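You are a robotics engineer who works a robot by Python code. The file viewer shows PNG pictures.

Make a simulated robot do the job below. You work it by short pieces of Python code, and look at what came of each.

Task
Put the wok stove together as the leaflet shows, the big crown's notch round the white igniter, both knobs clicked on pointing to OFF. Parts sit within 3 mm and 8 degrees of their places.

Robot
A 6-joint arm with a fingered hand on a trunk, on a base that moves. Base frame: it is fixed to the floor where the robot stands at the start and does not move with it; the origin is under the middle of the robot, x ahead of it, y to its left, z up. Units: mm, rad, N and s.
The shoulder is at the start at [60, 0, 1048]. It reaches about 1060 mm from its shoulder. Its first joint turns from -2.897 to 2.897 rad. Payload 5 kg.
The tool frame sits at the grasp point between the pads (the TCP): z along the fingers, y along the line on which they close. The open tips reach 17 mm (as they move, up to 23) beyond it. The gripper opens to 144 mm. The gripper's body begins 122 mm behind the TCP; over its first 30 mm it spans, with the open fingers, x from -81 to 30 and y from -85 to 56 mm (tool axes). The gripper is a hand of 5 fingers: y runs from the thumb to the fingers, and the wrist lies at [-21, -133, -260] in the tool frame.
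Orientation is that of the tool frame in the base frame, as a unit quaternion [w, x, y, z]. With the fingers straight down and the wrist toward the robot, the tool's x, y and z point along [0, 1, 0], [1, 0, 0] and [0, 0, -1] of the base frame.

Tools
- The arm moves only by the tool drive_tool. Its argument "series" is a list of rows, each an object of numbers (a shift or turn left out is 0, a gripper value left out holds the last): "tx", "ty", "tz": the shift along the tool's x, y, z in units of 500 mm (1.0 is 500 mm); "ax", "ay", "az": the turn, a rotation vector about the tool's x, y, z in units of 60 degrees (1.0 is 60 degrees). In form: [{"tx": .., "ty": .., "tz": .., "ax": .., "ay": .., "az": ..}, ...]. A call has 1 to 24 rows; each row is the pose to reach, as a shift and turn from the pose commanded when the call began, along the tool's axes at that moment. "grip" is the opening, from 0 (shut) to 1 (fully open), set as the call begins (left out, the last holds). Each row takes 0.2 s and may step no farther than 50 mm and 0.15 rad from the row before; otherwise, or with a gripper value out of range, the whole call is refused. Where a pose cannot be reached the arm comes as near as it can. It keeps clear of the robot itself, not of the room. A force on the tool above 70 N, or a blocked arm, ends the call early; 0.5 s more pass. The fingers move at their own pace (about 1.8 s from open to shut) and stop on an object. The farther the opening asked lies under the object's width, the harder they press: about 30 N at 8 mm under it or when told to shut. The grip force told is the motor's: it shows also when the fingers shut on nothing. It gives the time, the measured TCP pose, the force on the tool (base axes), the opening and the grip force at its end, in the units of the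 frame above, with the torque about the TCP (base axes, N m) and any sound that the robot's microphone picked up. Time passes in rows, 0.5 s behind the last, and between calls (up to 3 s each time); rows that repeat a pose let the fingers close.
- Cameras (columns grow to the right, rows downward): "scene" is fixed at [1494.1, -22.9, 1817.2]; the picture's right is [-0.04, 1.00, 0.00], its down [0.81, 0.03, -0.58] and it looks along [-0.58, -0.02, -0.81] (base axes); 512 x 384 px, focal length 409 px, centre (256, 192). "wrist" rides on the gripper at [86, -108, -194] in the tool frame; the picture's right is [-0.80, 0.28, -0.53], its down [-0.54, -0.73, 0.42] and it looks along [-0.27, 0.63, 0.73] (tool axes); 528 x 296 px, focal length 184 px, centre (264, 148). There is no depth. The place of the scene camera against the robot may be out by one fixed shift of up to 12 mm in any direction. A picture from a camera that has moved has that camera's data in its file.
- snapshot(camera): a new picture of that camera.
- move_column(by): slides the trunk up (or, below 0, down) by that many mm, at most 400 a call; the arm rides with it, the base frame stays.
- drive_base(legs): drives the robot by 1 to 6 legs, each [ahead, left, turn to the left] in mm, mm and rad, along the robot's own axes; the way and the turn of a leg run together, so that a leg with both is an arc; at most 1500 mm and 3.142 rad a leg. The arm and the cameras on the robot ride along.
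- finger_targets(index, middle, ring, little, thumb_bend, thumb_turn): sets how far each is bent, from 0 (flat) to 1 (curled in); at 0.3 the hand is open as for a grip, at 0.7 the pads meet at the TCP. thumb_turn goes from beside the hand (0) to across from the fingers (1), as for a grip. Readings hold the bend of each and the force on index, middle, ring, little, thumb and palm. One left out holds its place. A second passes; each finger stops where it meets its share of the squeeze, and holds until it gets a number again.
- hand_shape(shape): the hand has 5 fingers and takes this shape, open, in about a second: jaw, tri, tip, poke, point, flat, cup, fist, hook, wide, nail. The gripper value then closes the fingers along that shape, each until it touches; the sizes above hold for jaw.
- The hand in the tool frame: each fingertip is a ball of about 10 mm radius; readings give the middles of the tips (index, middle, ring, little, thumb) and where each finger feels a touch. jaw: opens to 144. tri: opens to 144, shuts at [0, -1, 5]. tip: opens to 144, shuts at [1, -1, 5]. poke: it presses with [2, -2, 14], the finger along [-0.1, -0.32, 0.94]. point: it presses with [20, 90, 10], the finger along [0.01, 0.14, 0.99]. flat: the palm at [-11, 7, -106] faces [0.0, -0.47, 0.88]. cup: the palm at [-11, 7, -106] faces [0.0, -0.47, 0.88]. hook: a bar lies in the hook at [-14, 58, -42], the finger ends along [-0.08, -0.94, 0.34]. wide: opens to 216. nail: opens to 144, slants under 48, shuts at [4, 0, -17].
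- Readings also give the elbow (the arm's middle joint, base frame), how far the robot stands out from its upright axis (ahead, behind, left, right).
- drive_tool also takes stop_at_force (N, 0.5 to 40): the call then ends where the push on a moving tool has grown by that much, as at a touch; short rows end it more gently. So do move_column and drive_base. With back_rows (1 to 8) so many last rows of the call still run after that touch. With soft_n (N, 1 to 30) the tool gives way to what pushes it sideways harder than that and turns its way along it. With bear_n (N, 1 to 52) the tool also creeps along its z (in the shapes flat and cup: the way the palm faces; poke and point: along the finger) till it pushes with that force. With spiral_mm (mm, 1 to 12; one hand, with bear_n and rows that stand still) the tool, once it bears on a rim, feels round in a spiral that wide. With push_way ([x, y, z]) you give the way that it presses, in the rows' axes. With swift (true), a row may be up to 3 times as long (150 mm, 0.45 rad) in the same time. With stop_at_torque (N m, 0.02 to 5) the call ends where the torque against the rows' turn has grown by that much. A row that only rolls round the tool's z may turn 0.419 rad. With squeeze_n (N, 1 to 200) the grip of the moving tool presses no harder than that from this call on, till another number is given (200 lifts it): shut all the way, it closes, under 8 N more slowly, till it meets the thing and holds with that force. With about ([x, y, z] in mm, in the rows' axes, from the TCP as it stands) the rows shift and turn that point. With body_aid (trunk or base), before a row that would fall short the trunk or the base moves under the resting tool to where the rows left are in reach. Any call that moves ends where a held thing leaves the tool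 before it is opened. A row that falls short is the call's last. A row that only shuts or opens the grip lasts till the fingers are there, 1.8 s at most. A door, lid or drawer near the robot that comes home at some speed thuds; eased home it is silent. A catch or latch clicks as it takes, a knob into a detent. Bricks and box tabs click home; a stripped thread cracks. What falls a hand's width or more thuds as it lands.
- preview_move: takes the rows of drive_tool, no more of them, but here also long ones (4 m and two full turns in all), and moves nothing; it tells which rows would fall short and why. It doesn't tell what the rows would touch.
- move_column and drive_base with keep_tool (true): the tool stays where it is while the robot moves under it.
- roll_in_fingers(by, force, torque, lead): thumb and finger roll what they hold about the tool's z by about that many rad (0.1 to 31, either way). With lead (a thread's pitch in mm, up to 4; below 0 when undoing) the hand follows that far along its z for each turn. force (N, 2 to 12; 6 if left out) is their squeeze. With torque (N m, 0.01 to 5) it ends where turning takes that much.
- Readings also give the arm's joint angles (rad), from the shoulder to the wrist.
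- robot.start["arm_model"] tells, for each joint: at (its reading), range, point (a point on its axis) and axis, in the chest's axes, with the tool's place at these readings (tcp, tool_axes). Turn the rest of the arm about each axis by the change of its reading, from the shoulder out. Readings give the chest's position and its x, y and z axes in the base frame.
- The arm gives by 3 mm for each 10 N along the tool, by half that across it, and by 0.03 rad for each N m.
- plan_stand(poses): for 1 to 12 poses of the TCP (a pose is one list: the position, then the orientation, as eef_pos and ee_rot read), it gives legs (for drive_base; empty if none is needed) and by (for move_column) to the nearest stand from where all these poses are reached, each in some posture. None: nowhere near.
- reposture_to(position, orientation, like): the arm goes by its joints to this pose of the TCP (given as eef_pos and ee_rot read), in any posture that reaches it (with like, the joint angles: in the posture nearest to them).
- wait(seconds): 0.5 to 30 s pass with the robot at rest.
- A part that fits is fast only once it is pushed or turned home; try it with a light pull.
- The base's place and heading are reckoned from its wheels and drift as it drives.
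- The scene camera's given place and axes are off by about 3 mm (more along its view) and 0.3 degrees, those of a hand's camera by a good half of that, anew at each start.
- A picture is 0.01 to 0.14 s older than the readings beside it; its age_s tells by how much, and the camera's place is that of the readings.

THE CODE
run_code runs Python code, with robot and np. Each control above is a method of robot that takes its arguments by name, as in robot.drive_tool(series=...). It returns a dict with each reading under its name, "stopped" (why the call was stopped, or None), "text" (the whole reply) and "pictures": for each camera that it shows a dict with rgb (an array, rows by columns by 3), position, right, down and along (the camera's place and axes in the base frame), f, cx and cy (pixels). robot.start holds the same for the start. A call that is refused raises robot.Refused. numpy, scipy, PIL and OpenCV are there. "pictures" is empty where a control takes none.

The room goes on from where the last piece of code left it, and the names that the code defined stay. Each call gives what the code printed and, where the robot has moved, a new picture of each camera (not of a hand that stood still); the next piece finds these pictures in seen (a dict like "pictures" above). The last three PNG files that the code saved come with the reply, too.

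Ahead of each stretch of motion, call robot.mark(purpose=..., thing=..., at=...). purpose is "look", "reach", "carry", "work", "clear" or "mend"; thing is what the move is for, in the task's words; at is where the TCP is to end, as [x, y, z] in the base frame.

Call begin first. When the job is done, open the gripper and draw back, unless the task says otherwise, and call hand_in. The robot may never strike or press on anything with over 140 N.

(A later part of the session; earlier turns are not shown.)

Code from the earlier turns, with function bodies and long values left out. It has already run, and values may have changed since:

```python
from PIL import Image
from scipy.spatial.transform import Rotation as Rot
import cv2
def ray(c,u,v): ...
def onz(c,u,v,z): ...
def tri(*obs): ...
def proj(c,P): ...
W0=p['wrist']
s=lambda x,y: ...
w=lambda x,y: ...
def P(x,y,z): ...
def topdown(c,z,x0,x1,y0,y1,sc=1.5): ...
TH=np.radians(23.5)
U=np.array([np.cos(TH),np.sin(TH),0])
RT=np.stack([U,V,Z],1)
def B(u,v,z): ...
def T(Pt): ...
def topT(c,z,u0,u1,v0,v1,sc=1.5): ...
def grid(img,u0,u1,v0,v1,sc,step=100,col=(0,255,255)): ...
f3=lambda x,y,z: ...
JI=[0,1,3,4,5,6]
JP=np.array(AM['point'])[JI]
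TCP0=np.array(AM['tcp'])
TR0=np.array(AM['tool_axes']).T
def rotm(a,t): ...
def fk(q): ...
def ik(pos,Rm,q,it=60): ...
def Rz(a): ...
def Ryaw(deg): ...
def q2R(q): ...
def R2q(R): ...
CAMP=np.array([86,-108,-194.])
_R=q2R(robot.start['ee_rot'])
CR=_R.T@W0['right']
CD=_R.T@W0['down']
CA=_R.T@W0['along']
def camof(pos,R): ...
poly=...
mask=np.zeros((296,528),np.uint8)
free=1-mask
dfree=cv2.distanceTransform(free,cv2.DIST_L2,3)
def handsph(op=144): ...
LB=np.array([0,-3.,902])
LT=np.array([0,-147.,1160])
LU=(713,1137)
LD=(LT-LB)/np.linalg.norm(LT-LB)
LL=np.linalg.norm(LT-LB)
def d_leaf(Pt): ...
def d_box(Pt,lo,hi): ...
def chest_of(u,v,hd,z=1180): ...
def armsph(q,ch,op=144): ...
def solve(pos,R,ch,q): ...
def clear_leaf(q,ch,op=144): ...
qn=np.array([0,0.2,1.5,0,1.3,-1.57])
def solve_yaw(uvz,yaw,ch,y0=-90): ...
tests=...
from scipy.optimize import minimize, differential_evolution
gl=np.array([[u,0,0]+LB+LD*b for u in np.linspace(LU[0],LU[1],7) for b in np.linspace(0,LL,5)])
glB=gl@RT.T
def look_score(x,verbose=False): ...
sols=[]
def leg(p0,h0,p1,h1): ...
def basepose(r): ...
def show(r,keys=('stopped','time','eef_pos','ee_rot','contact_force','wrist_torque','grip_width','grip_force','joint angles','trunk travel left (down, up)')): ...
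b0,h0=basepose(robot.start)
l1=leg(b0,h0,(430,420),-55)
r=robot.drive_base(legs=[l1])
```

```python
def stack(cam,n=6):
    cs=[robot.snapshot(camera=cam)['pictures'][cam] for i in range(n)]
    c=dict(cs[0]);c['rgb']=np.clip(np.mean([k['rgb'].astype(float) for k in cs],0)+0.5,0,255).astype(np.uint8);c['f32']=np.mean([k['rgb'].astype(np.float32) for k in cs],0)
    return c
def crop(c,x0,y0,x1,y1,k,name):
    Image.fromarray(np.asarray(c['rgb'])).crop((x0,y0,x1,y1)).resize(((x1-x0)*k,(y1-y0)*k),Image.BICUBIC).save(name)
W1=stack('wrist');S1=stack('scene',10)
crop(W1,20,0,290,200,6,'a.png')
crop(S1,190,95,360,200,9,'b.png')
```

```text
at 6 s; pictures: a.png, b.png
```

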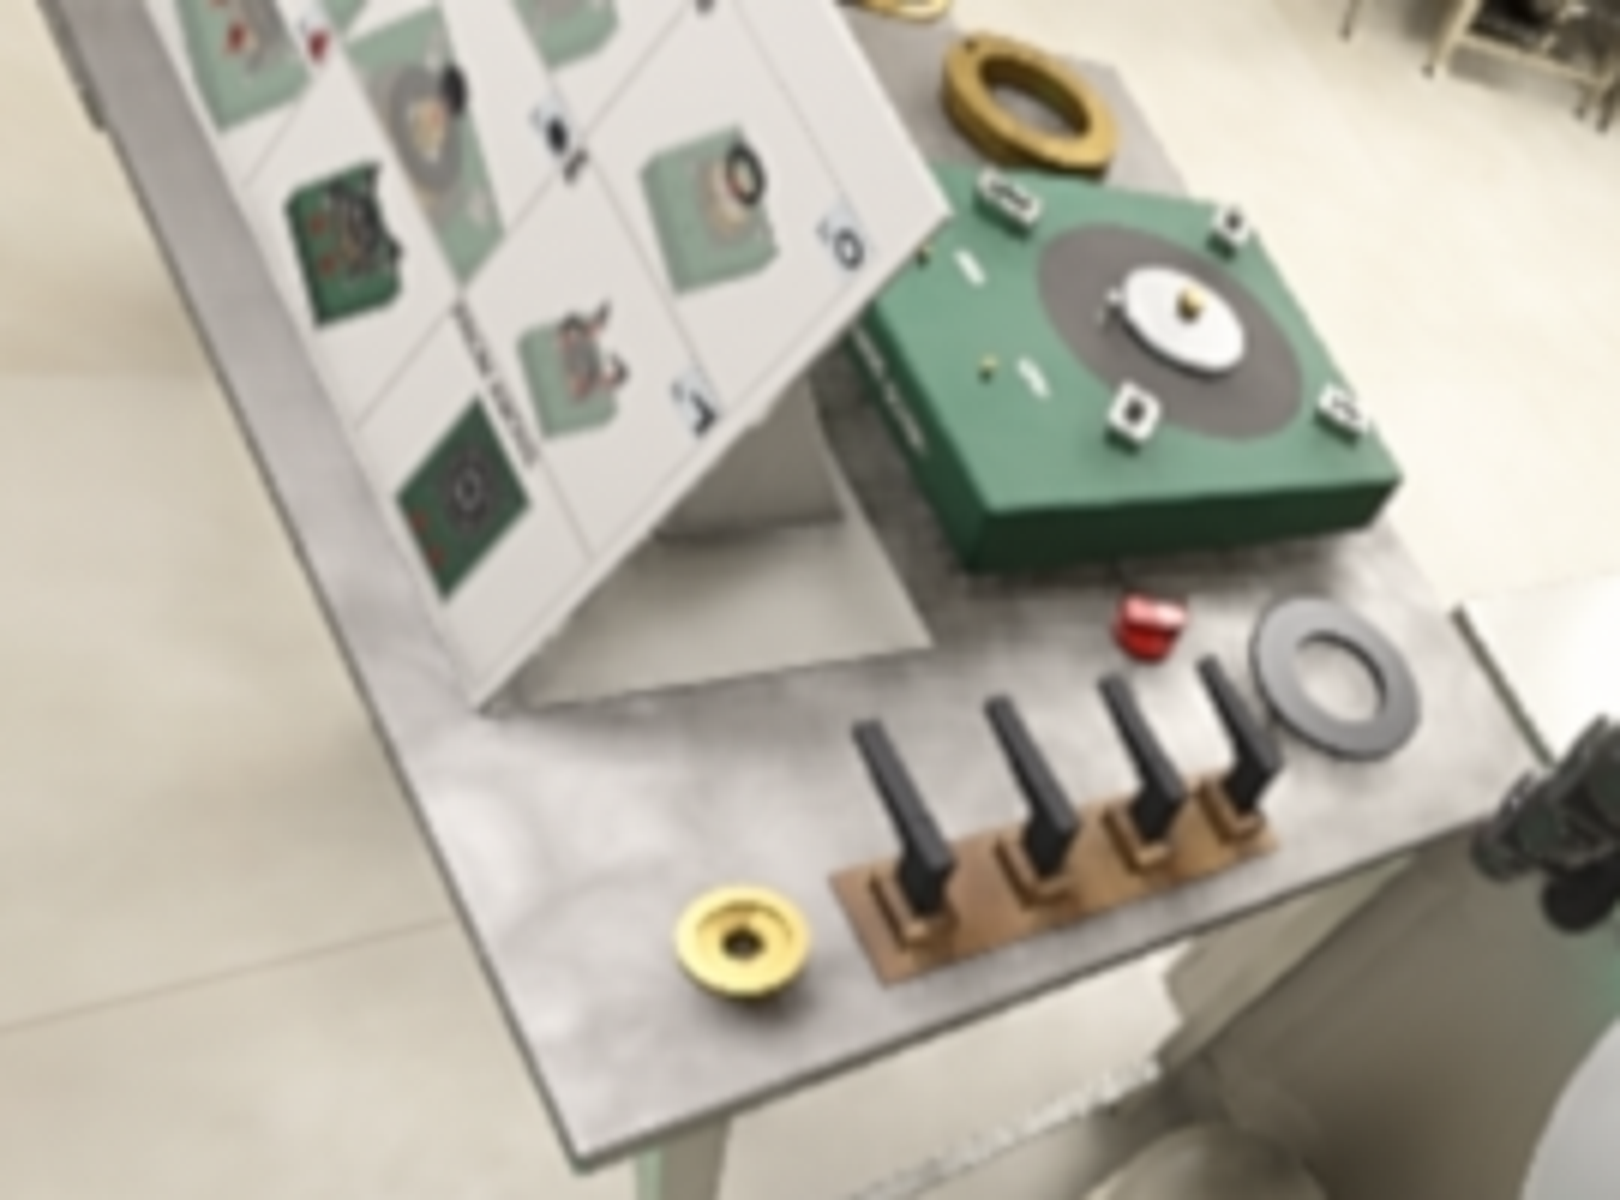

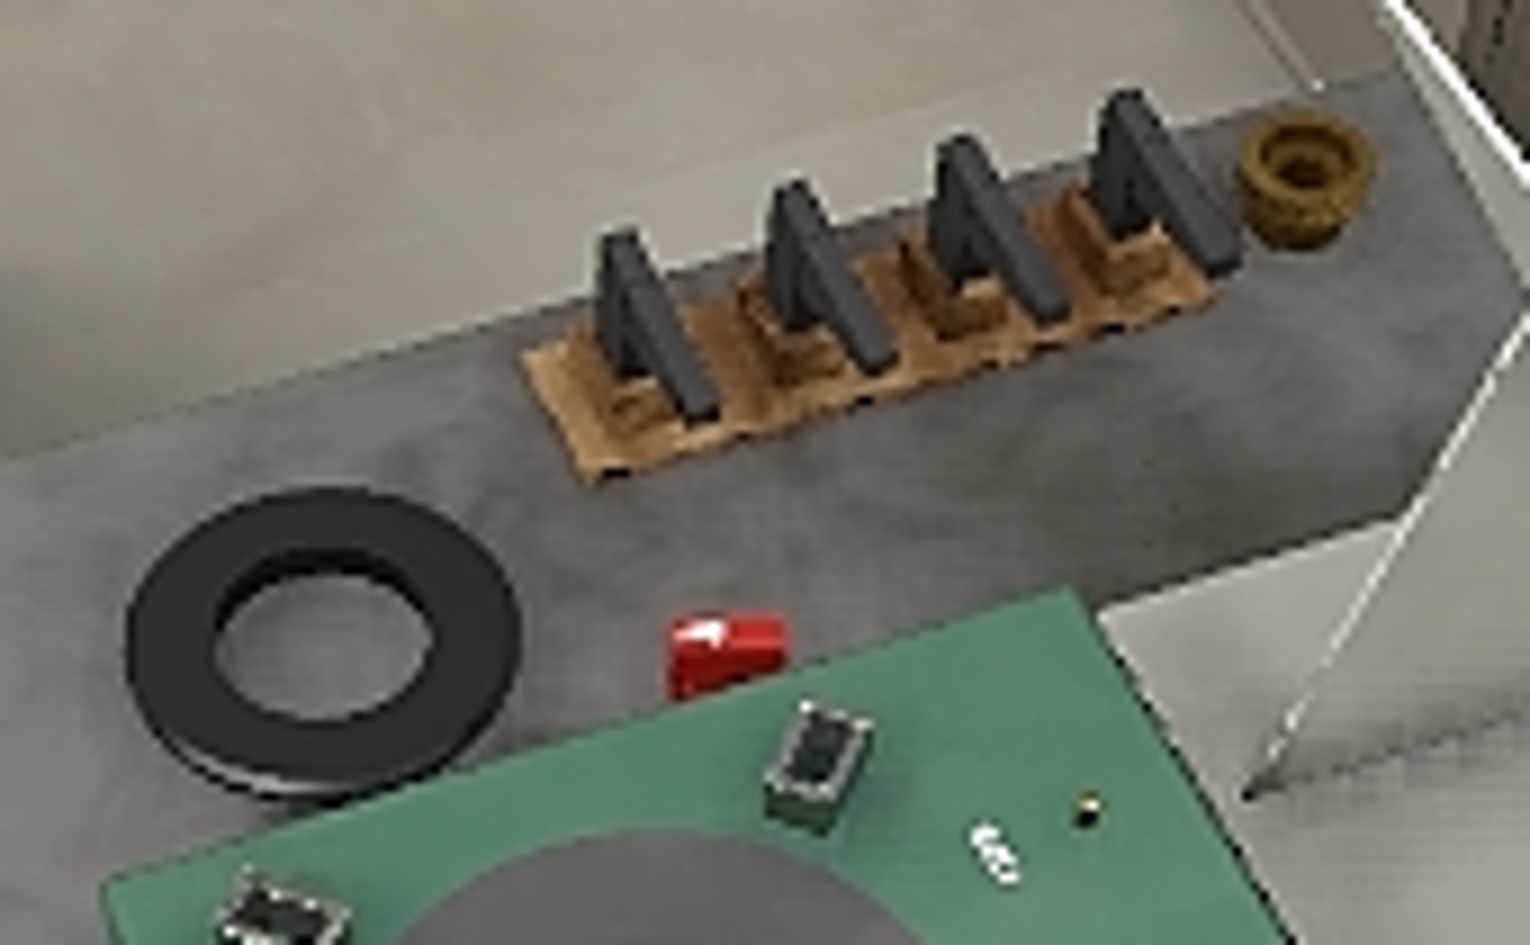

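```python
w1=lambda x,y:(W1,20+x/6,y/6)
s1=lambda x,y:(S1,190+x/9,95+y/9)
def tt(n,*o):
    P_,e=tri(*o);print(n,T(P_).round(1),e);return T(P_)
tt('leaf top',w1(950,213),s(720,35))
tt('stove corner',w1(985,510),s1(1068,585))
tt('stove corner2',w1(1403,478),s1(100,882))
tt('jet',w1(1190,298),s(413,520))
tt('stem1',w1(988,362),s1(1088,802))
tt('small',w1(742,938),s1(1305,160))
tt('ring',w1(1337,672),s1(324,634))
tt('knob',w1(1152,612),s1(730,630))
tt('sup4 tip',w1(866,725),s1(1224,252));tt('sup4 heel',w1(937,865),s1(1126,92))
tt('sup3 tip',w1(998,700),s1(1052,300));tt('sup3 heel',w1(1064,826),s1(962,138))
tt('sup2 tip',w1(1112,679),s1(878,350));tt('sup2 heel',w1(1172,793),s1(792,183))
tt('sup1 tip',w1(1210,660),s1(700,397));tt('sup1 heel',w1(1270,762),s1(620,232))
tt('table corner',w1(580,1155),s1(1400,62))
print(T(onz(*w1(478,710),902)))
def leafview(c,sc=3,off=np.zeros(3)):
    us=np.arange(LU[1]+15,LU[0]-15,-1/sc);bs=np.arange(LL+15,-15,-1/sc)
    Bb,Uu=np.meshgrid(bs,us,indexing='ij')
    Pt=LB+Bb[...,None]*LD;Pt[...,0]=Uu
    uv=proj(c,(Pt+off)@RT.T)
    return cv2.remap(c['rgb'],(uv[...,0]-0.5).astype(np.float32),(uv[...,1]-0.5).astype(np.float32),cv2.INTER_CUBIC)
Image.fromarray(leafview(W1)).save('a.png')
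```

```text
leaf top [ 718.6 -152.5 1164.7] [0.3, 0.3]
stove corner [ 751.  -225.5  967.4] [2.3, 2.3]
stove corner2 [ 753.2 -528.1  968.9] [2.8, 2.8]
jet [ 874.4 -406.8  997.3] [2.8, 2.8]
stem1 [ 835.2 -261.6  981.8] [1.7, 1.7]
small [578.2 -49.8 926.9] [1.0, 1.0]
ring [ 646.2 -429.7  914.3] [1.6, 1.6]
knob [ 701.9 -313.7  928.5] [2.4, 2.4]
sup4 tip [ 642.5 -120.2  968. ] [0.7, 0.7]
sup4 heel [ 568.1 -119.   972. ] [1.2, 1.2]
sup3 tip [ 642.3 -180.9  968.3] [1.0, 1.0]
sup3 heel [ 569.3 -178.9  972.6] [1.6, 1.6]
sup2 tip [ 642.2 -241.6  968.3] [0.8, 0.8]
sup2 heel [ 570.1 -238.8  973.3] [2.6, 2.6]
sup1 tip [ 641.8 -301.6  969.5] [1.1, 1.1]
sup1 heel [ 571.9 -300.   974.9] [2.2, 2.2]
table corner [521.5  24.4 899.2] [2.0, 2.0]
[720.03   -2.114 902.   ]
at 6 s; pictures: a.png
```

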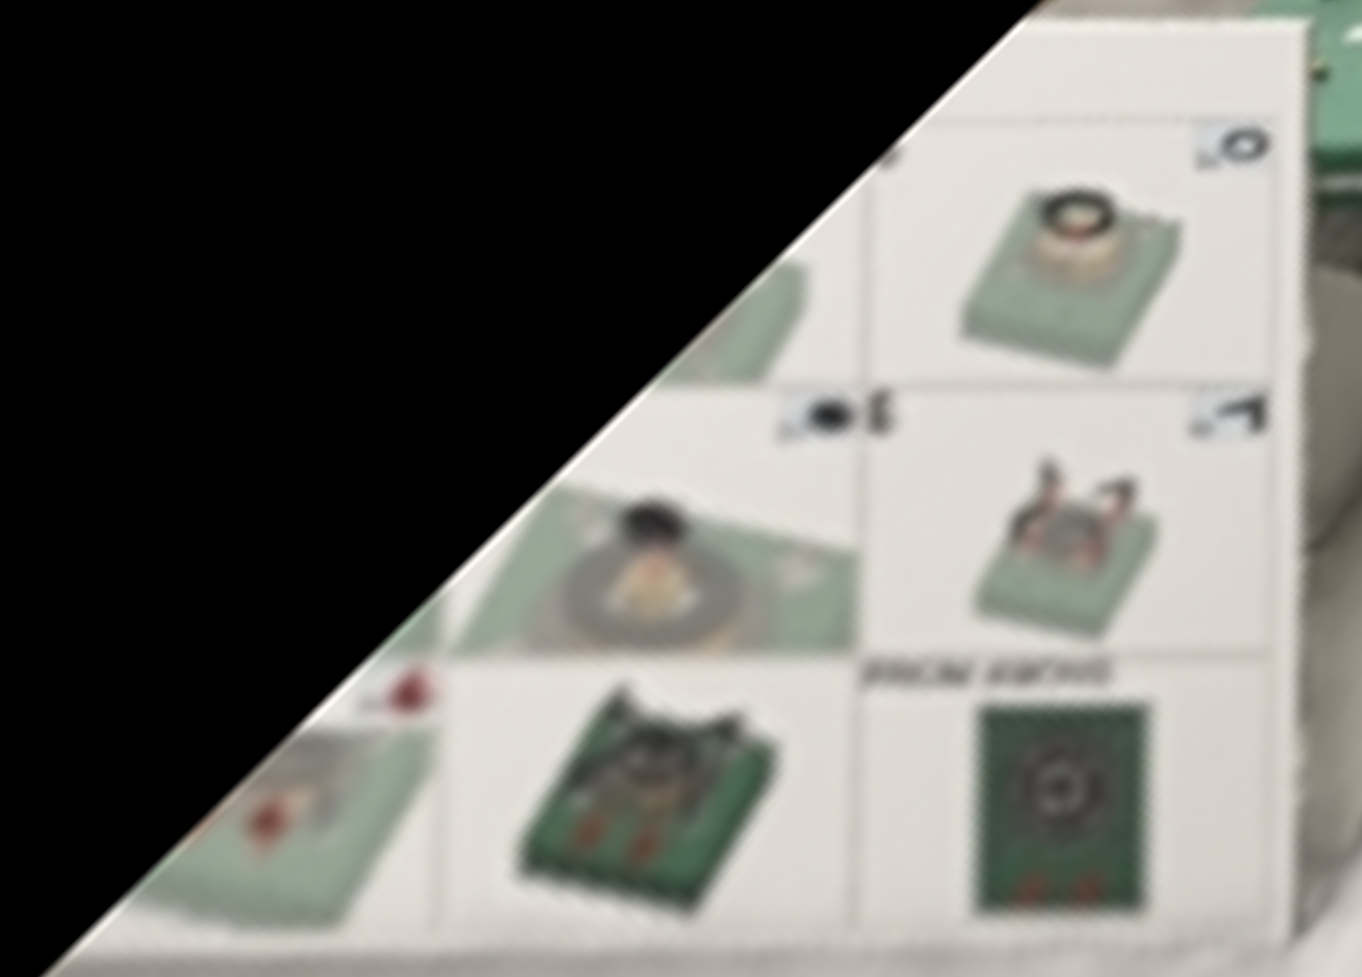

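```python
LB=np.array([0,-2.,902]);LT=np.array([0,-152.,1165]);LU=(716,1139)
LD=(LT-LB)/np.linalg.norm(LT-LB);LL=np.linalg.norm(LT-LB);LN=np.array([0,LD[2],-LD[1]])
def ik_all(pos,R,ch):
    # analytic-ish: wrist centre then wrist; returns elbow-up solutions
    p_=ch[1].T@(pos-ch[0]);Rm=ch[1].T@R;out=[]
    wr=p_+Rm@(TR0.T@(JP[4]-TCP0));a=-np.arctan2(wr[1],wr[0]-59.8)
    for j5,j6,j7 in ((-1.0,1.2,1.5),(0.5,1.2,-2),(2,1,2.5),(-2.3,1,2.8),(2,0.7,-2.8),(-0.4,0.8,-0.4)):
        q,e=ik(p_,Rm,np.array([a,0.4,1.8,j5,j6,j7]),40)
        if e<1e-3 and q[4]>0 and not any(np.abs(q-k).max()<0.05 for k in out): out.append(q)
    return out
sites=[('crown',(1130,-445,915),144),('burner',(874,-408,980),144),('ring',(644,-430,910),144),('smallcr',(578,-50,918),70),('cap',(1086,-255,910),70),('knob2',(1171,-258,920),50),('knob1',(701,-315,920),50),('stem1',(834,-261,990),40),('stem2',(914,-261,990),40),('sup1',(590,-300,960),40),('sup2',(590,-240,960),40),('sup4',(590,-120,960),40),('sockA',(810,-345,1025),40),('sockB',(936,-345,1025),40),('sockC',(936,-471,1025),40),('sockD',(810,-471,1025),40)]
yaws=np.arange(-270,76,22.5)
for st in [(860,280,-90),(950,280,-90)]:
    ch=chest_of(*st,1175);print(st);print(' '*8,' '.join('%8d'%y for y in yaws))
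    for n,uvz,op in sites:
        row=[]
        for y in yaws:
            qs=ik_all(B(*uvz),Ryaw(y),ch)
            row.append('%4d/%3.1f'%(clear_leaf(qs[0],ch,op),qs[0][4]) if qs else '    -   ')
        print('%8s'%n,' '.join(row))
```

```text
(860, 280, -90)
             -270     -247     -225     -202     -180     -157     -135     -112      -90      -67      -45      -22        0       22       45       67
   crown     -        -        -        -      33/2.1   70/1.6   71/1.1   67/0.8   68/0.4   79/0.2   96/0.5  109/0.9  106/1.3   29/1.7     -        -   
  burner     -      60/2.6  115/2.2  143/1.9  138/1.5  120/1.1  100/0.8   87/0.4   86/0.2   92/0.5   87/0.8  104/1.2  138/1.5  129/1.9   77/2.3   24/2.8
    ring     -        -      55/2.0  110/1.5  109/1.2   93/0.8   74/0.4   61/0.1   74/0.4   98/0.7  112/1.1  104/1.5   31/2.0     -        -        -   
 smallcr   61/1.5   17/1.3  -13/1.1   16/0.9     -        -        -        -     106/0.7   91/1.0   77/1.2   63/1.4     -      49/1.6   33/1.7   42/1.6
     cap   93/1.9   84/2.0   69/1.9   51/1.8   31/1.5    6/1.3  -24/1.0  -41/0.7  -41/0.4     -     -29/0.3  -20/0.6   10/1.0   51/1.2   94/1.5     -   
   knob2   85/2.0   74/2.2   70/2.1   75/2.0   78/1.7   73/1.4   48/1.1    6/0.8  -36/0.5  -34/0.1  -21/0.2  -22/0.6    7/0.9   49/1.2   95/1.5     -   
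   knob1  112/2.1  116/1.9  111/1.6   93/1.4   64/1.1   30/0.7    3/0.4  -16/0.1   -2/0.3   16/0.6   22/0.9   68/1.3  107/1.6     -     103/2.0  106/2.1
   stem1   73/2.0   53/2.0   42/1.8   41/1.6   44/1.3   15/1.0   -4/0.7  -14/0.3  -12/0.1    0/0.5    0/0.8   -4/1.1    1/1.4   44/1.7     -      80/2.0
   stem2   73/2.0   53/2.0   42/1.9   41/1.7   44/1.4   15/1.1   -4/0.8  -14/0.5  -12/0.1    0/0.3    0/0.7   -4/1.0    1/1.3   43/1.6     -      80/2.0
    sup1  121/2.2  126/1.9  124/1.6  105/1.3   77/1.0   43/0.6   29/0.3   49/0.2   24/0.5   57/0.9  110/1.2  162/1.5  160/1.8  141/2.1  120/2.3  115/2.4
    sup2   87/2.0   86/1.8   96/1.5   64/1.2   25/0.9    0/0.6   20/0.2   -9/0.2   10/0.5   63/0.9  115/1.2  139/1.5  128/1.7  124/2.0  126/2.1  104/2.1
    sup4   41/1.7   39/1.5    3/1.3  -16/1.1    1/0.8  -24/0.4    6/0.1   51/0.3   93/0.7   92/0.9   78/1.2   69/1.4     -      63/1.8   42/1.9   30/1.8
   sockA  136/2.5  114/2.3  102/2.0  101/1.7  110/1.4  106/1.1   86/0.7   74/0.4   72/0.3   53/0.6   49/0.9   61/1.3   91/1.6  138/1.9  142/2.2  138/2.4
   sockB  136/2.5  114/2.4  102/2.2  101/1.9  110/1.6  106/1.3   86/0.9   74/0.6   72/0.3   53/0.4   49/0.7   61/1.1   90/1.4  134/1.8     -     138/2.3
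   sockC     -        -        -      60/2.4  153/1.8  163/1.4  157/1.0  150/0.6  149/0.4  156/0.5  159/0.9  170/1.3  130/1.7     -        -        -   
   sockD     -        -        -     113/2.1  168/1.6  168/1.2  159/0.8  150/0.5  149/0.4  156/0.7  159/1.0  161/1.4  100/1.9     -        -        -   
(950, 280, -90)
             -270     -247     -225     -202     -180     -157     -135     -112      -90      -67      -45      -22        0       22       45       67
   crown     -        -        -       9/2.3   84/1.8   92/1.4   81/1.0   70/0.6   70/0.3   82/0.2   99/0.6  113/0.9  113/1.3   54/1.8     -        -   
  burner     -      71/2.5  125/2.1  148/1.7  140/1.4  121/1.0  101/0.7   87/0.3   86/0.3   92/0.6   87/0.9  104/1.3  137/1.7  108/2.1   47/2.5     -   
    ring     -        -      19/2.0   99/1.5  103/1.1   90/0.7   71/0.4   57/0.2   63/0.5   77/0.9   78/1.3   40/1.8     -        -        -        -   
 smallcr   54/1.5   15/1.3  -13/1.1   16/0.8    0/0.5    0/0.2   46/0.2   92/0.5  106/0.8   91/1.1   77/1.3     -        -      49/1.8   33/1.8   42/1.7
     cap  101/1.9   88/1.9   77/1.8   60/1.6   38/1.4   10/1.1  -24/0.8  -41/0.5  -41/0.3  -39/0.2  -29/0.5  -20/0.8   10/1.1   51/1.3   96/1.6     -   
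   knob2  100/1.9   94/2.0   87/1.9   75/1.8   82/1.5   78/1.3   48/1.0    6/0.7  -36/0.4     -     -21/0.3  -22/0.7    7/1.0   49/1.3   97/1.5     -   
   knob1   99/2.1  109/1.9  108/1.6   92/1.3   64/1.0   30/0.6    2/0.3  -16/0.1   -2/0.4   16/0.8   22/1.1   68/1.4   85/1.7     -      80/2.2   86/2.3
   stem1   73/2.1   53/1.9   42/1.7   41/1.5   44/1.2   15/0.9   -4/0.5  -14/0.2  -12/0.3    0/0.7    0/1.0   -4/1.3    1/1.6     -      83/2.0   80/2.1
   stem2   73/2.0   53/2.0   42/1.8   41/1.6   44/1.3   15/1.0   -4/0.7  -14/0.3  -12/0.2    0/0.5    0/0.8   -4/1.2    1/1.4   43/1.7     -      80/2.0
    sup1   91/2.4  114/2.0  118/1.6  103/1.3   76/0.9   43/0.5   29/0.2   49/0.3   24/0.6   57/1.0  110/1.4  137/1.7     -      68/2.6     -      43/2.8
    sup2   87/2.1   86/1.8   96/1.5   64/1.2   25/0.8    0/0.5   19/0.1   -9/0.3   10/0.7   63/1.0  115/1.3  139/1.7     -     119/2.2  104/2.4  102/2.3
    sup4   41/1.8   39/1.5    3/1.3  -16/1.0    1/0.7  -24/0.3    6/0.1   51/0.4   93/0.8   92/1.1   78/1.4   69/1.6     -      63/2.0   42/2.0   30/1.9
   sockA  136/2.5  114/2.3  102/2.0  101/1.6  110/1.3  106/0.9   86/0.6   74/0.3   72/0.4   53/0.7   49/1.1   61/1.4   91/1.8     -     142/2.4  130/2.6
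   sockB  136/2.5  114/2.3  102/2.1  101/1.8  110/1.5  106/1.1   86/0.8   74/0.4   72/0.3   53/0.5   49/0.9   61/1.2   90/1.6  134/1.9  142/2.2  138/2.4
   sockC     -        -        -     105/2.1  165/1.7  167/1.3  159/0.9  150/0.5  150/0.4  156/0.6  159/1.0  166/1.4  114/1.8     -        -        -   
   sockD     -        -        -     119/2.0  170/1.5  169/1.1  159/0.7  150/0.5  148/0.5  153/0.8  157/1.2  142/1.6     -        -        -        -
at 6 s; pictures: none, as the robot has not moved
```

```python
b1,h1=basepose(r)
l2=leg(b1,h1,(930,282),-90);print(l2)
r=robot.drive_base(legs=[l2]);print(r['text']);print(basepose(r))
W2=stack('wrist');S2=stack('scene',10)
crop(W2,0,0,330,296,4,'a.png')
crop(S2,256,0,512,256,5,'b.png')
```

```text
[275.90650223172605, 441.5522941372803, -0.5966439525762292]
time: 8.8
eef_pos: [597.8, 139.2, 1240.8]
ee_rot: [0.0, 0.976, 0.218, 0.0]
contact_force: [-0.3, -0.3, -0.1]
wrist_torque: [0.01, 0.01, 0.0]
grip_width: 143.8
grip_force: 0.0
shape: jaw
bend: [0.3, 0.3, 0.3, 0.3, 0.3, 0.97]
finger forces: [0.0, 0.1, 0.0, 0.1, 0.1, 0.1]
fingertips: [[9.3, 81.1, 5.2], [-16.4, 82.1, 6.5], [-39.1, 83.3, 0.3], [-61.3, 80.3, -25.9], [0.1, -82.5, 3.2]]
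joint angles: [1.077, -0.131, 0.0, 1.871, 0.241, 1.349, -1.648]
elbow: [768.5, 580.8, 1529.5]
trunk travel left (down, up): [-585.0, 5.0]
robot x, y, heading: [736.8, 630.1, -1.131]
stands out: [492.0, 319.0, 319.0, 424.0]
chest position: [737.3, 629.1, 1176.1]
chest axes: [[0.4264, -0.9045, 0.0], [0.9045, 0.4264, 0.0006], [-0.0005, -0.0003, 1.0]]
(array([926.942, 284.041]), np.float64(-88.3015266292961))
at 9 s; pictures: scene, wrist, a.png, b.png
```

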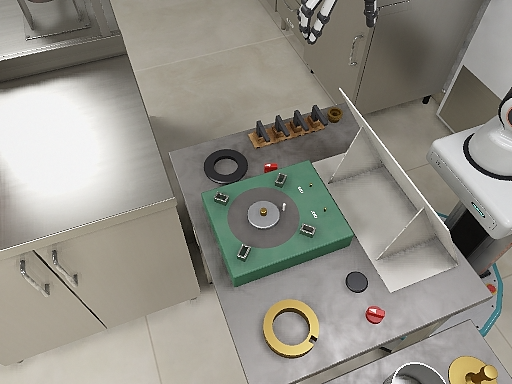

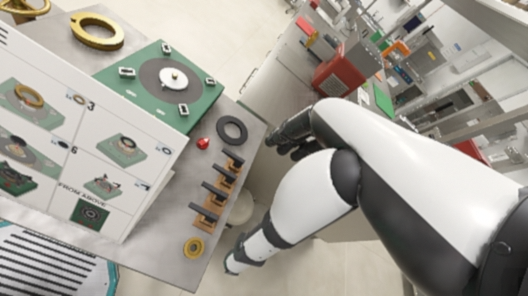

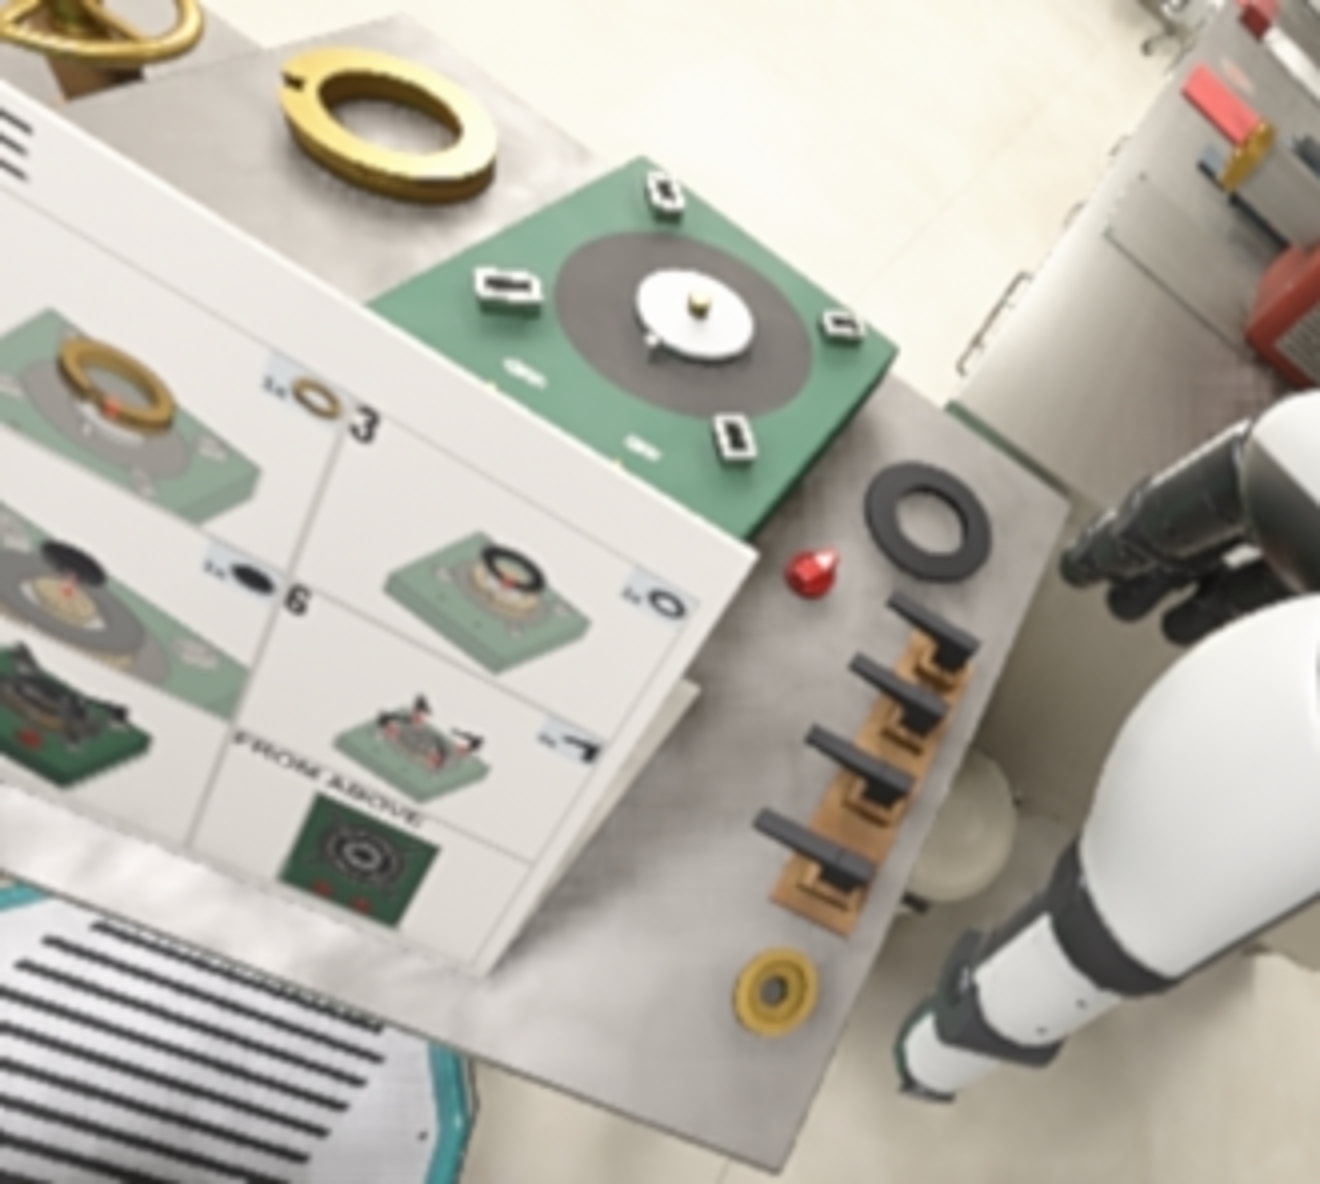

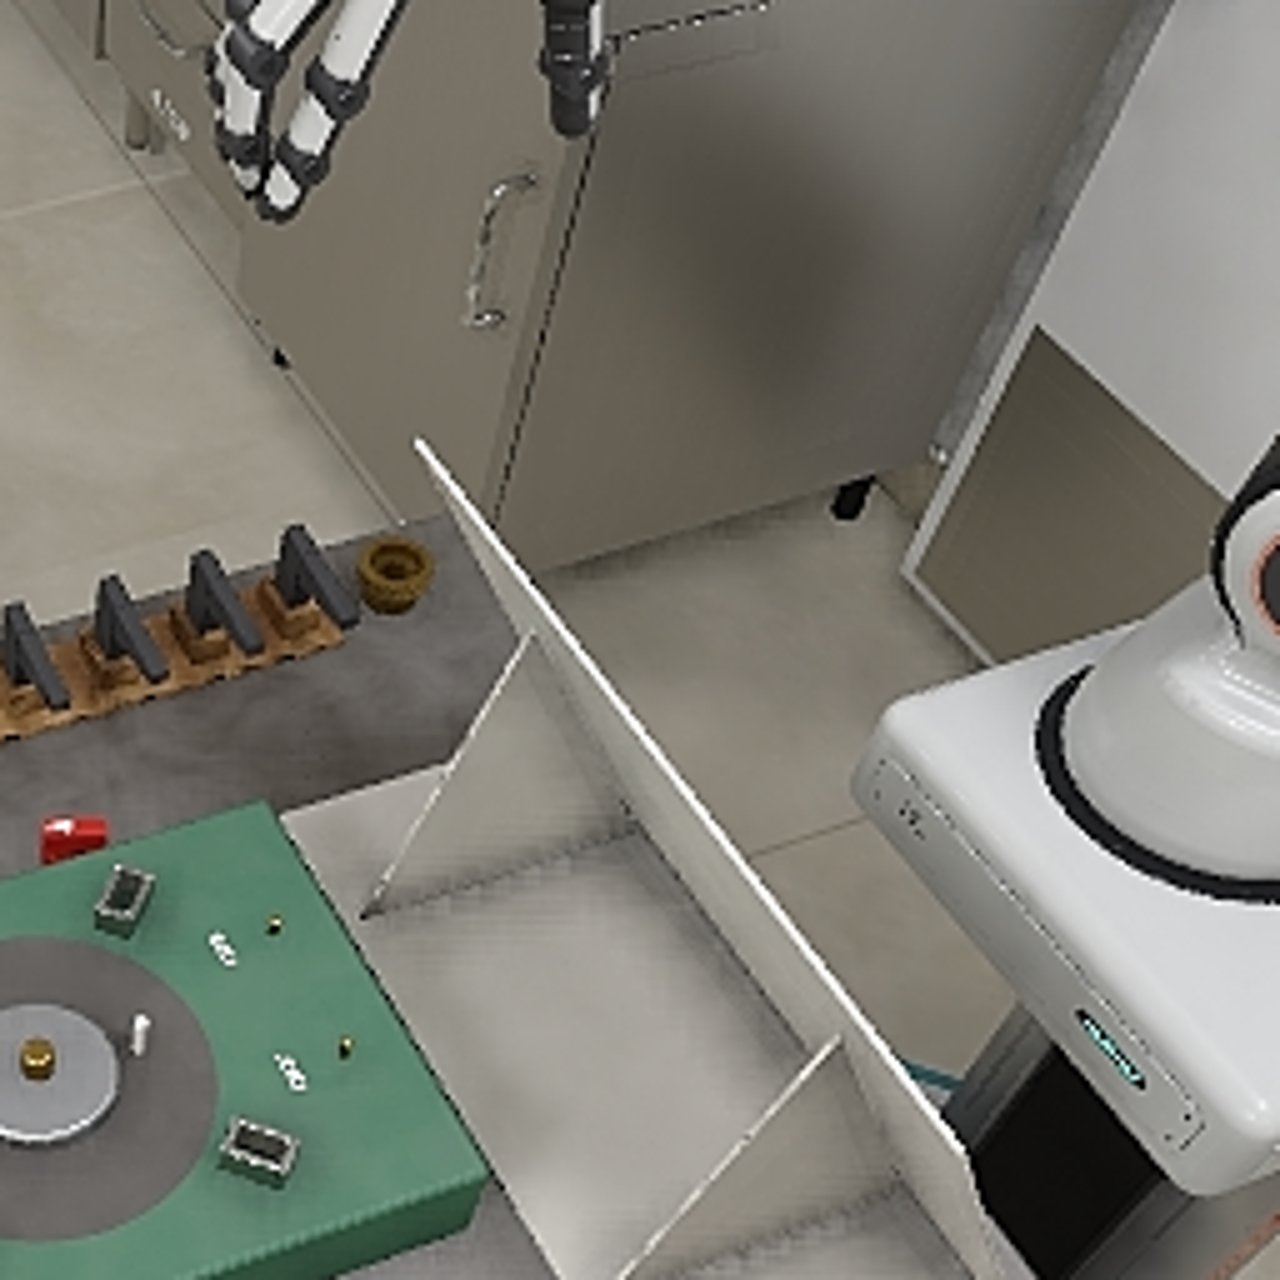

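```python
Image.fromarray(leafview(W2)).save('a.png')
w2=lambda x,y:(W2,x/4,y/4)
def chest_now(r): return np.array(r['chest position'],float),np.array(r['chest axes'],float).T
CH=chest_now(r)
def qof(r): return np.array(r['joint angles'])[JI]
p_,R_,_,_=fk(qof(r));print(CH[0]+CH[1]@p_,r['eef_pos'])
print(T(onz(*w2(755,550),1165)),T(onz(*w2(483,975),902)),T(onz(*w2(778,1168),900)),T(onz(*w2(1072,500),900)),T(onz(*w2(897,347),966)),T(onz(*w2(640,156),966)))
gl=np.array([[u,0,0]+LB+LD*b for u in np.linspace(940,LU[1],5) for b in np.linspace(0,LL,5)])
glB=gl@RT.T
def look2(x,verbose=False):
    f=look_score(x,verbose)
    if f>50: return f
    R=Rot.from_rotvec(x[3:6]).as_matrix()@Ryaw(-90)
    q,e=solve(B(*x[:3]),R,CH,np.array([0.1,-0.3,1.9,0.2,0.9,-0.6]))
    if verbose: print(q,e)
    return f+5*e+0.3*np.linalg.norm(x[3:6])+max(0,0.5-q[4])+max(0,q[2]-2.4)*2+0.01*max(0,1235-x[2])
for sd in range(2):
    o=minimize(look2,np.array([920,-130,1240,0,0,0.2*sd]),method='Powell',options=dict(maxfev=1500,direc=np.diag([20,20,20,.1,.1,.1])))
    print(o.x,o.fun);look2(o.x,True)
```

```text
[ 599.291  139.307 1241.358] [597.8, 139.2, 1240.8]
[ 717.149 -159.247 1165.   ] [714.33   -9.951 902.   ] [521.045  15.642 900.   ] [ 530.218 -583.756  900.   ] [ 758.643 -532.864  966.   ] [1003.609 -526.908  966.   ]
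[ 850.557 -130.588 1239.993   -0.      -0.       0.   ] -0.7514262162623503
res 0.29590256053094915 0.45552456625614235 cl 81.48319742469064 out 0.0 0.0 cam [ 936.557  -22.588 1433.993] axes [[ 1.  0. -0.]
 [ 0. -1.  0.]
 [-0. -0. -1.]]
[ 0.456 -0.608  2.247  0.024  1.084 -0.834] 1.7964210902417002e-07
[ 799.056 -130.057 1239.998   -0.       0.       0.2  ] -0.7048109863930573
res 0.3242408563463725 0.4465716310012288 cl 79.65959715915838 out 0.0 0.0 cam [ 861.885   -7.124 1433.998] axes [[ 0.98   0.199 -0.   ]
 [ 0.199 -0.98   0.   ]
 [-0.    -0.    -1.   ]]
[ 0.694 -0.466  2.156  0.201  1.255 -1.387] 3.0019105372726063e-07
at 9 s; pictures: a.png
```

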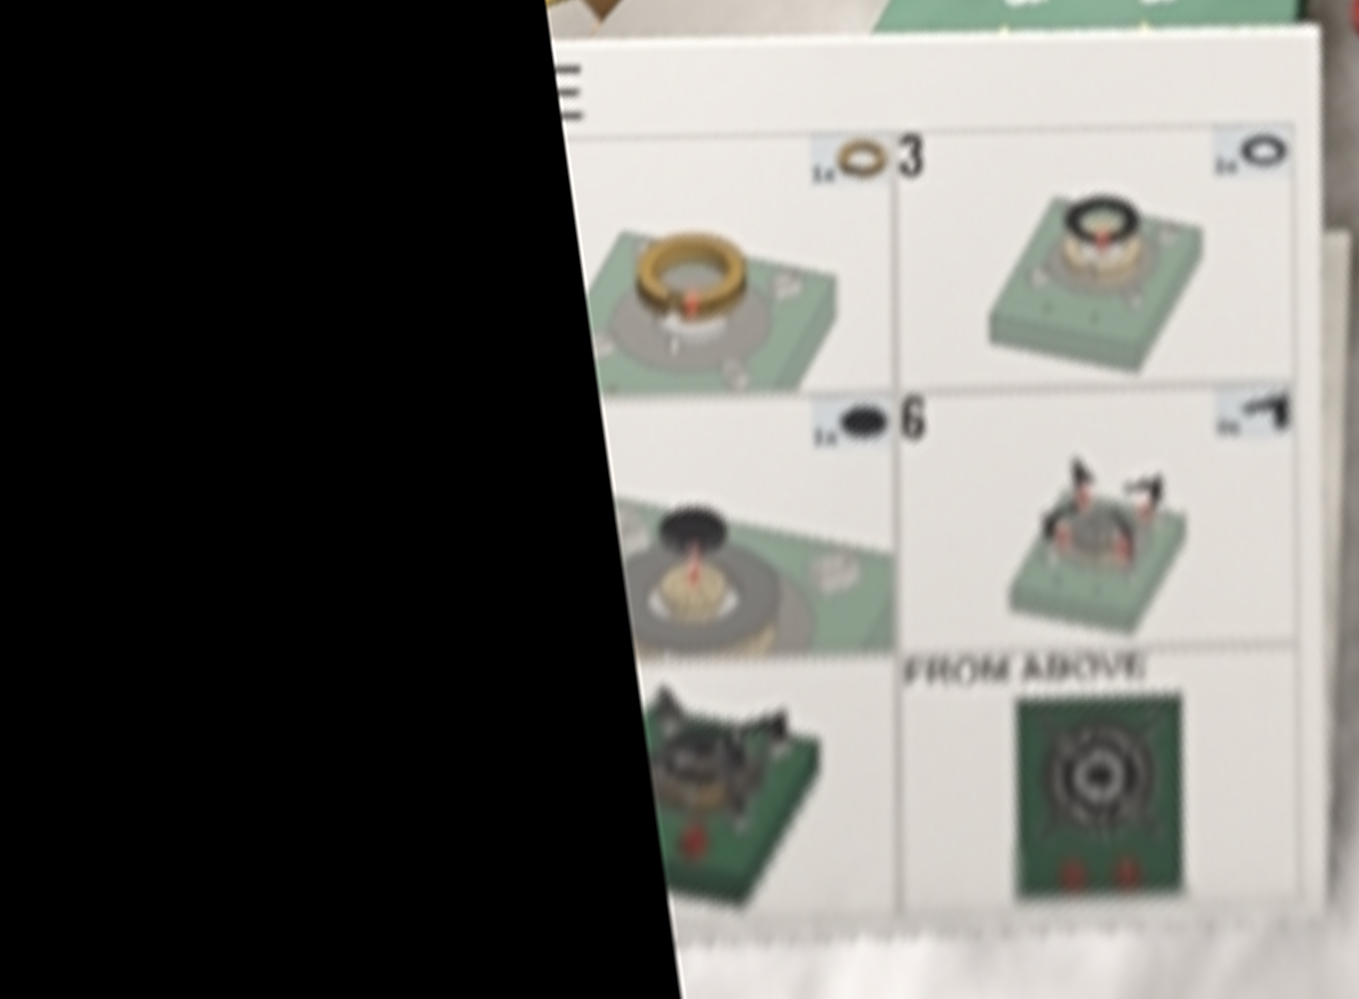

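```python
from scipy.spatial.transform import Slerp
from scipy.interpolate import CubicSpline, PchipInterpolator
ST={'r':r}
def cur():
    r=ST['r'];return np.array(r['eef_pos'],float),q2R(r['ee_rot'])
def yaw_of(R):
    y=T(R[:,1]);return np.degrees(np.arctan2(y[1],y[0]))
def path(wps,step=42,astep=0.125,ease=True,rad=60,nmax=24):
    """wps: list of (uvz, R) ; rounded polyline from the current pose, returns list of (pos,R)"""
    p0,R0=cur();Ps=[p0]+[B(*w[0]) for w in wps];Rs=[R0]+[w[1] for w in wps]
    # fine sampling with weights
    seg=[max(np.linalg.norm(Ps[i+1]-Ps[i])/step,Rot.from_matrix(Rs[i+1]@Rs[i].T).magnitude()/astep,1e-3) for i in range(len(wps))]
    s_=np.r_[0,np.cumsum(seg)];N=600;ss=np.linspace(0,s_[-1],N)
    Pf=np.stack([np.interp(ss,s_,np.array(Ps)[:,k]) for k in range(3)],1)
    Qs=[Rot.from_matrix(R).as_quat() for R in Rs]
    for i in range(1,len(Qs)):
        if Qs[i]@Qs[i-1]<0:Qs[i]=-Qs[i]
    Qf=Slerp(s_,Rot.from_quat(Qs))(np.clip(ss,0,s_[-1])).as_quat()
    for i in range(1,N):
        if Qf[i]@Qf[i-1]<0:Qf[i]=-Qf[i]
    X=np.c_[Pf,Qf];h=int(min(N//2-1,rad/step/s_[-1]*N))
    if h>0 and len(wps)>1:
        Y=X.copy()
        for i in range(N):
            k=min(h,i,N-1-i);Y[i]=X[i-k:i+k+1].mean(0)
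        X=Y
    Rf=Rot.from_quat(X[:,3:]);d=np.maximum(np.linalg.norm(np.diff(X[:,:3],axis=0),axis=1)/step,(Rf[1:]*Rf[:-1].inv()).magnitude()/astep)
    c=np.r_[0,np.cumsum(d)]+np.arange(N)*1e-9;L=c[-1]
    if ease and L>1.2:
        n=int(np.ceil(L+1.1));wv=np.ones(n);wv[0]=0.55;wv[-1]=0.35
        if n>4:wv[-2]=0.8;
        while wv.sum()<L: wv=np.r_[wv[:1],1,wv[1:]]
    else: wv=np.ones(max(1,int(np.ceil(L))))
    t=np.cumsum(wv)/wv.sum()*L
    out=[]
    for a in t:
        x=np.array([np.interp(a,c,X[:,k]) for k in range(7)]);out.append((x[:3],Rot.from_quat(x[3:]).as_matrix()))
    return out
def rows_of(poses,base=None):
    p0,R0=base or cur();rows=[]
    for p_,R_ in poses:
        d=R0.T@(p_-p0)/500;a=Rot.from_matrix(R0.T@R_).as_rotvec()/np.radians(60)
        rows.append(dict(tx=float(d[0]),ty=float(d[1]),tz=float(d[2]),ax=float(a[0]),ay=float(a[1]),az=float(a[2])))
    return rows
def check(poses,op=144,verbose=True):
    r=ST['r'];ch=chest_now(r);q=qof(r);mc=1e9;mq=0;me=0;m6=9
    for p_,R_ in poses:
        q2,e=solve(p_,R_,ch,q);mq=max(mq,np.abs(q2-q).max());q=q2;me=max(me,e);m6=min(m6,abs(q[4]))
        mc=min(mc,clear_leaf(q,ch,op))
    if verbose:print('rows',len(poses),'leaf clear',round(mc),'max dq',round(mq,2),'err',round(me,4),'min q6',round(m6,2),'q end',q)
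    return mc,mq,me
def brief(r):
    R=q2R(r['ee_rot']);zt=T(R[:,2])
    print('t',r['time'],'stop',r['stopped'],'uvz',T(r['eef_pos']).round(1),'yaw',round(yaw_of(R),1),'z',zt.round(3),'F(uvz)',T(r['contact_force']).round(1),'M',T(r['wrist_torque']).round(2),'w',r['grip_width'],'gf',r['grip_force'],'trunk',r['trunk travel left (down, up)'])
    ex=[l for l in r['text'].split('\n') if not l.split(':')[0] in ('time','eef_pos','ee_rot','contact_force','wrist_torque','grip_width','grip_force','shape','bend','finger forces','fingertips','joint angles','elbow','trunk travel left (down, up)','robot x, y, heading','stands out','chest position','chest axes')]
    if ex:print('  ',ex)
def run(poses,**kw):
    i=0
    while i<len(poses):
        n=len(poses)-i
        if n>24: n=int(np.ceil(n/np.ceil(n/24)))
        r=robot.drive_tool(series=rows_of(poses[i:i+n]),**kw);ST['r']=r;i+=n
        if r['stopped']:break
    brief(r);return r
def mark(pu,th,uvz): robot.mark(purpose=pu,thing=th,at=[float(a) for a in B(*uvz)])
tgt=(850,-120,1240)
ps=path([(tgt,Ryaw(-76))]);mc,mq,me=check(ps)
print(robot.preview_move(series=rows_of(ps))['text'])
```

```text
rows 8 leaf clear 72 max dq 0.09 err 0.0 min q6 1.24 q end [ 0.573 -0.565  2.221  0.167  1.244 -1.288]
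would fall short: row 5, 6, 7, 8 (row 5: the arm would meet the robot's body; short by 15.0 mm and 0.017 rad; the last pose is in reach with the trunk moved by -250.0 mm; with body_aid the robot looks for a place from which the rows are in reach)
fingertips at the last pose, as now bent (base frame): [[885.0, 171.0, 1236.0], [866.0, 155.0, 1235.0], [848.0, 140.0, 1241.0], [829.0, 129.0, 1267.0], [778.0, 295.0, 1238.0]]
at 9 s; pictures: scene, wrist
```

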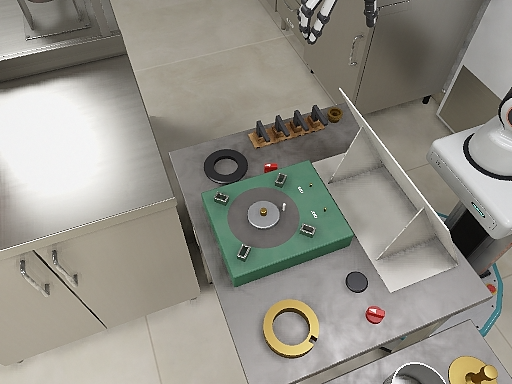

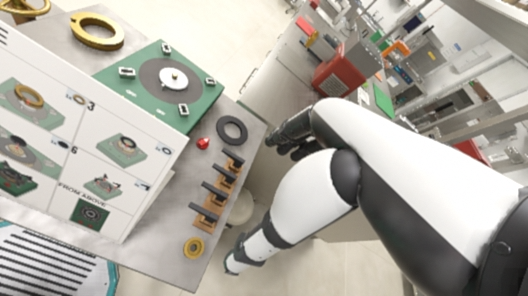

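```python
gl=np.array([[u,0,0]+LB+LD*b+np.array([0,-4,0]) for u in np.linspace(985,LU[1]-5,4) for b in np.linspace(10,LL-35,4)])
glB=gl@RT.T
def look2(x,verbose=False):
    f=look_score(x,verbose)
    if f>50: return f
    R=Rot.from_rotvec(x[3:6]).as_matrix()@Ryaw(-90)
    q,e=solve(B(*x[:3]),R,CH,np.array([0.3,-0.3,1.9,0.2,0.9,-0.9]))
    if verbose: print(q,e)
    return f+5*e+0.12*np.linalg.norm(x[3:6])+max(0,0.5-q[4])+max(0,q[2]-2.4)*2+0.01*max(0,1235-x[2])+5*max(0,-0.28-q[1])
cands=[]
for x0 in ([780,-150,1240,0,0,0.2],[1050,-180,1240,0,0,0],[900,-200,1250,0,0,0.6],[800,-150,1240,-.2,.2,0.4]):
    o=minimize(look2,np.array(x0,float),method='Nelder-Mead',options=dict(maxfev=900,initial_simplex=np.array(x0)+np.vstack([np.zeros(6),np.diag([30,30,20,.15,.15,.15])])))
    print(o.x,o.fun);look2(o.x,True);cands.append(o.x)
```

```text
[ 696.689 -102.312 1251.202   -0.278   -0.008    0.54 ] -0.8143219631613452
res 0.4392283824456113 0.4662308905928567 cl 88.02591463229066 out 0.0 0.0 cam [ 719.653   81.737 1400.515] axes [[ 0.853  0.495 -0.165]
 [ 0.521 -0.826  0.215]
 [-0.03  -0.269 -0.963]]
[ 1.138 -0.28   2.069  0.404  1.643 -2.401] 1.4103038732582593e-06
[1005.771 -242.925 1235.355   -0.104    0.132    0.669] -0.7744554645065953
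res 0.37788368326725097 0.5001341359408547 cl 62.241486748544034 out 0.0 0.0 cam [1031.629  -87.605 1413.969] axes [[ 0.772  0.614 -0.164]
 [ 0.62  -0.784 -0.012]
 [-0.136 -0.092 -0.986]]
[-0.006 -0.28   2.019  0.085  0.96  -1.101] 2.7046310524827387e-05
[ 915.535 -234.721 1235.      -0.145    0.134    0.756] -0.7144504581081078
res 0.35955556370353337 0.4722983297969604 cl 59.362664368631314 out 0.0 0.0 cam [ 928.699  -71.916 1408.255] axes [[ 0.713  0.674 -0.192]
 [ 0.688 -0.726  0.006]
 [-0.135 -0.136 -0.981]]
[ 0.277 -0.28   2.027  0.258  1.109 -1.598] 4.764392252747656e-05
[ 834.701 -208.07  1235.      -0.051    0.206    0.597] -0.6848036228078144
res 0.3385215841714654 0.44133906915947113 cl 64.85418288275707 out 0.0 0.0 cam [ 884.175  -65.136 1418.897] axes [[ 0.807  0.561 -0.186]
 [ 0.554 -0.827 -0.093]
 [-0.206 -0.027 -0.978]]
[ 0.415 -0.28   1.997  0.107  1.179 -1.524] 9.453438337223241e-06
at 9 s; pictures: none, as the robot has not moved
```

```python
def prev(ps,full=False):
    ok=True
    p0=cur()
    k=ps if len(ps)<=24 else [ps[i] for i in np.linspace(0,len(ps)-1,24).round().astype(int)]
    t=robot.preview_move(series=rows_of(k))['text'];t0=t.split('\n')[0]
    print(t if full else t0);return 'would fall short: row' not in t0
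Rl=Rot.from_rotvec([-0.10,0.13,0.669]).as_matrix()@Ryaw(-90)
ps=path([((780,-225,1240),Ryaw(-70)),((1006,-245,1237),Rl)],rad=120);check(ps)
if prev(ps):
    mark('look','leaflet, on the way to the big crown',(1006,-245,1237))
    r=run(ps)
    W3=stack('wrist');S3=stack('scene',10)
    Image.fromarray(leafview(W3)).save('a.png')
    crop(W3,0,0,330,296,4,'b.png')
```

```text
rows 12 leaf clear 60 max dq 0.12 err 0.0 min q6 0.97 q end [-0.005 -0.271  2.007  0.083  0.97  -1.103]
every row is in reach
t 12.2 stop None uvz [1007.6 -245.4 1237. ] yaw -51.9 z [-0.134 -0.084 -0.987] F(uvz) [0.6 0.7 0.2] M [ 0.03 -0.    0.  ] w 143.7 gf 0.0 trunk [-585.0, 5.0]
   ["joints allow a turn about the tool's z of: [3.142, -1.571]"]
at 12 s; pictures: scene, wrist, a.png, b.png
```

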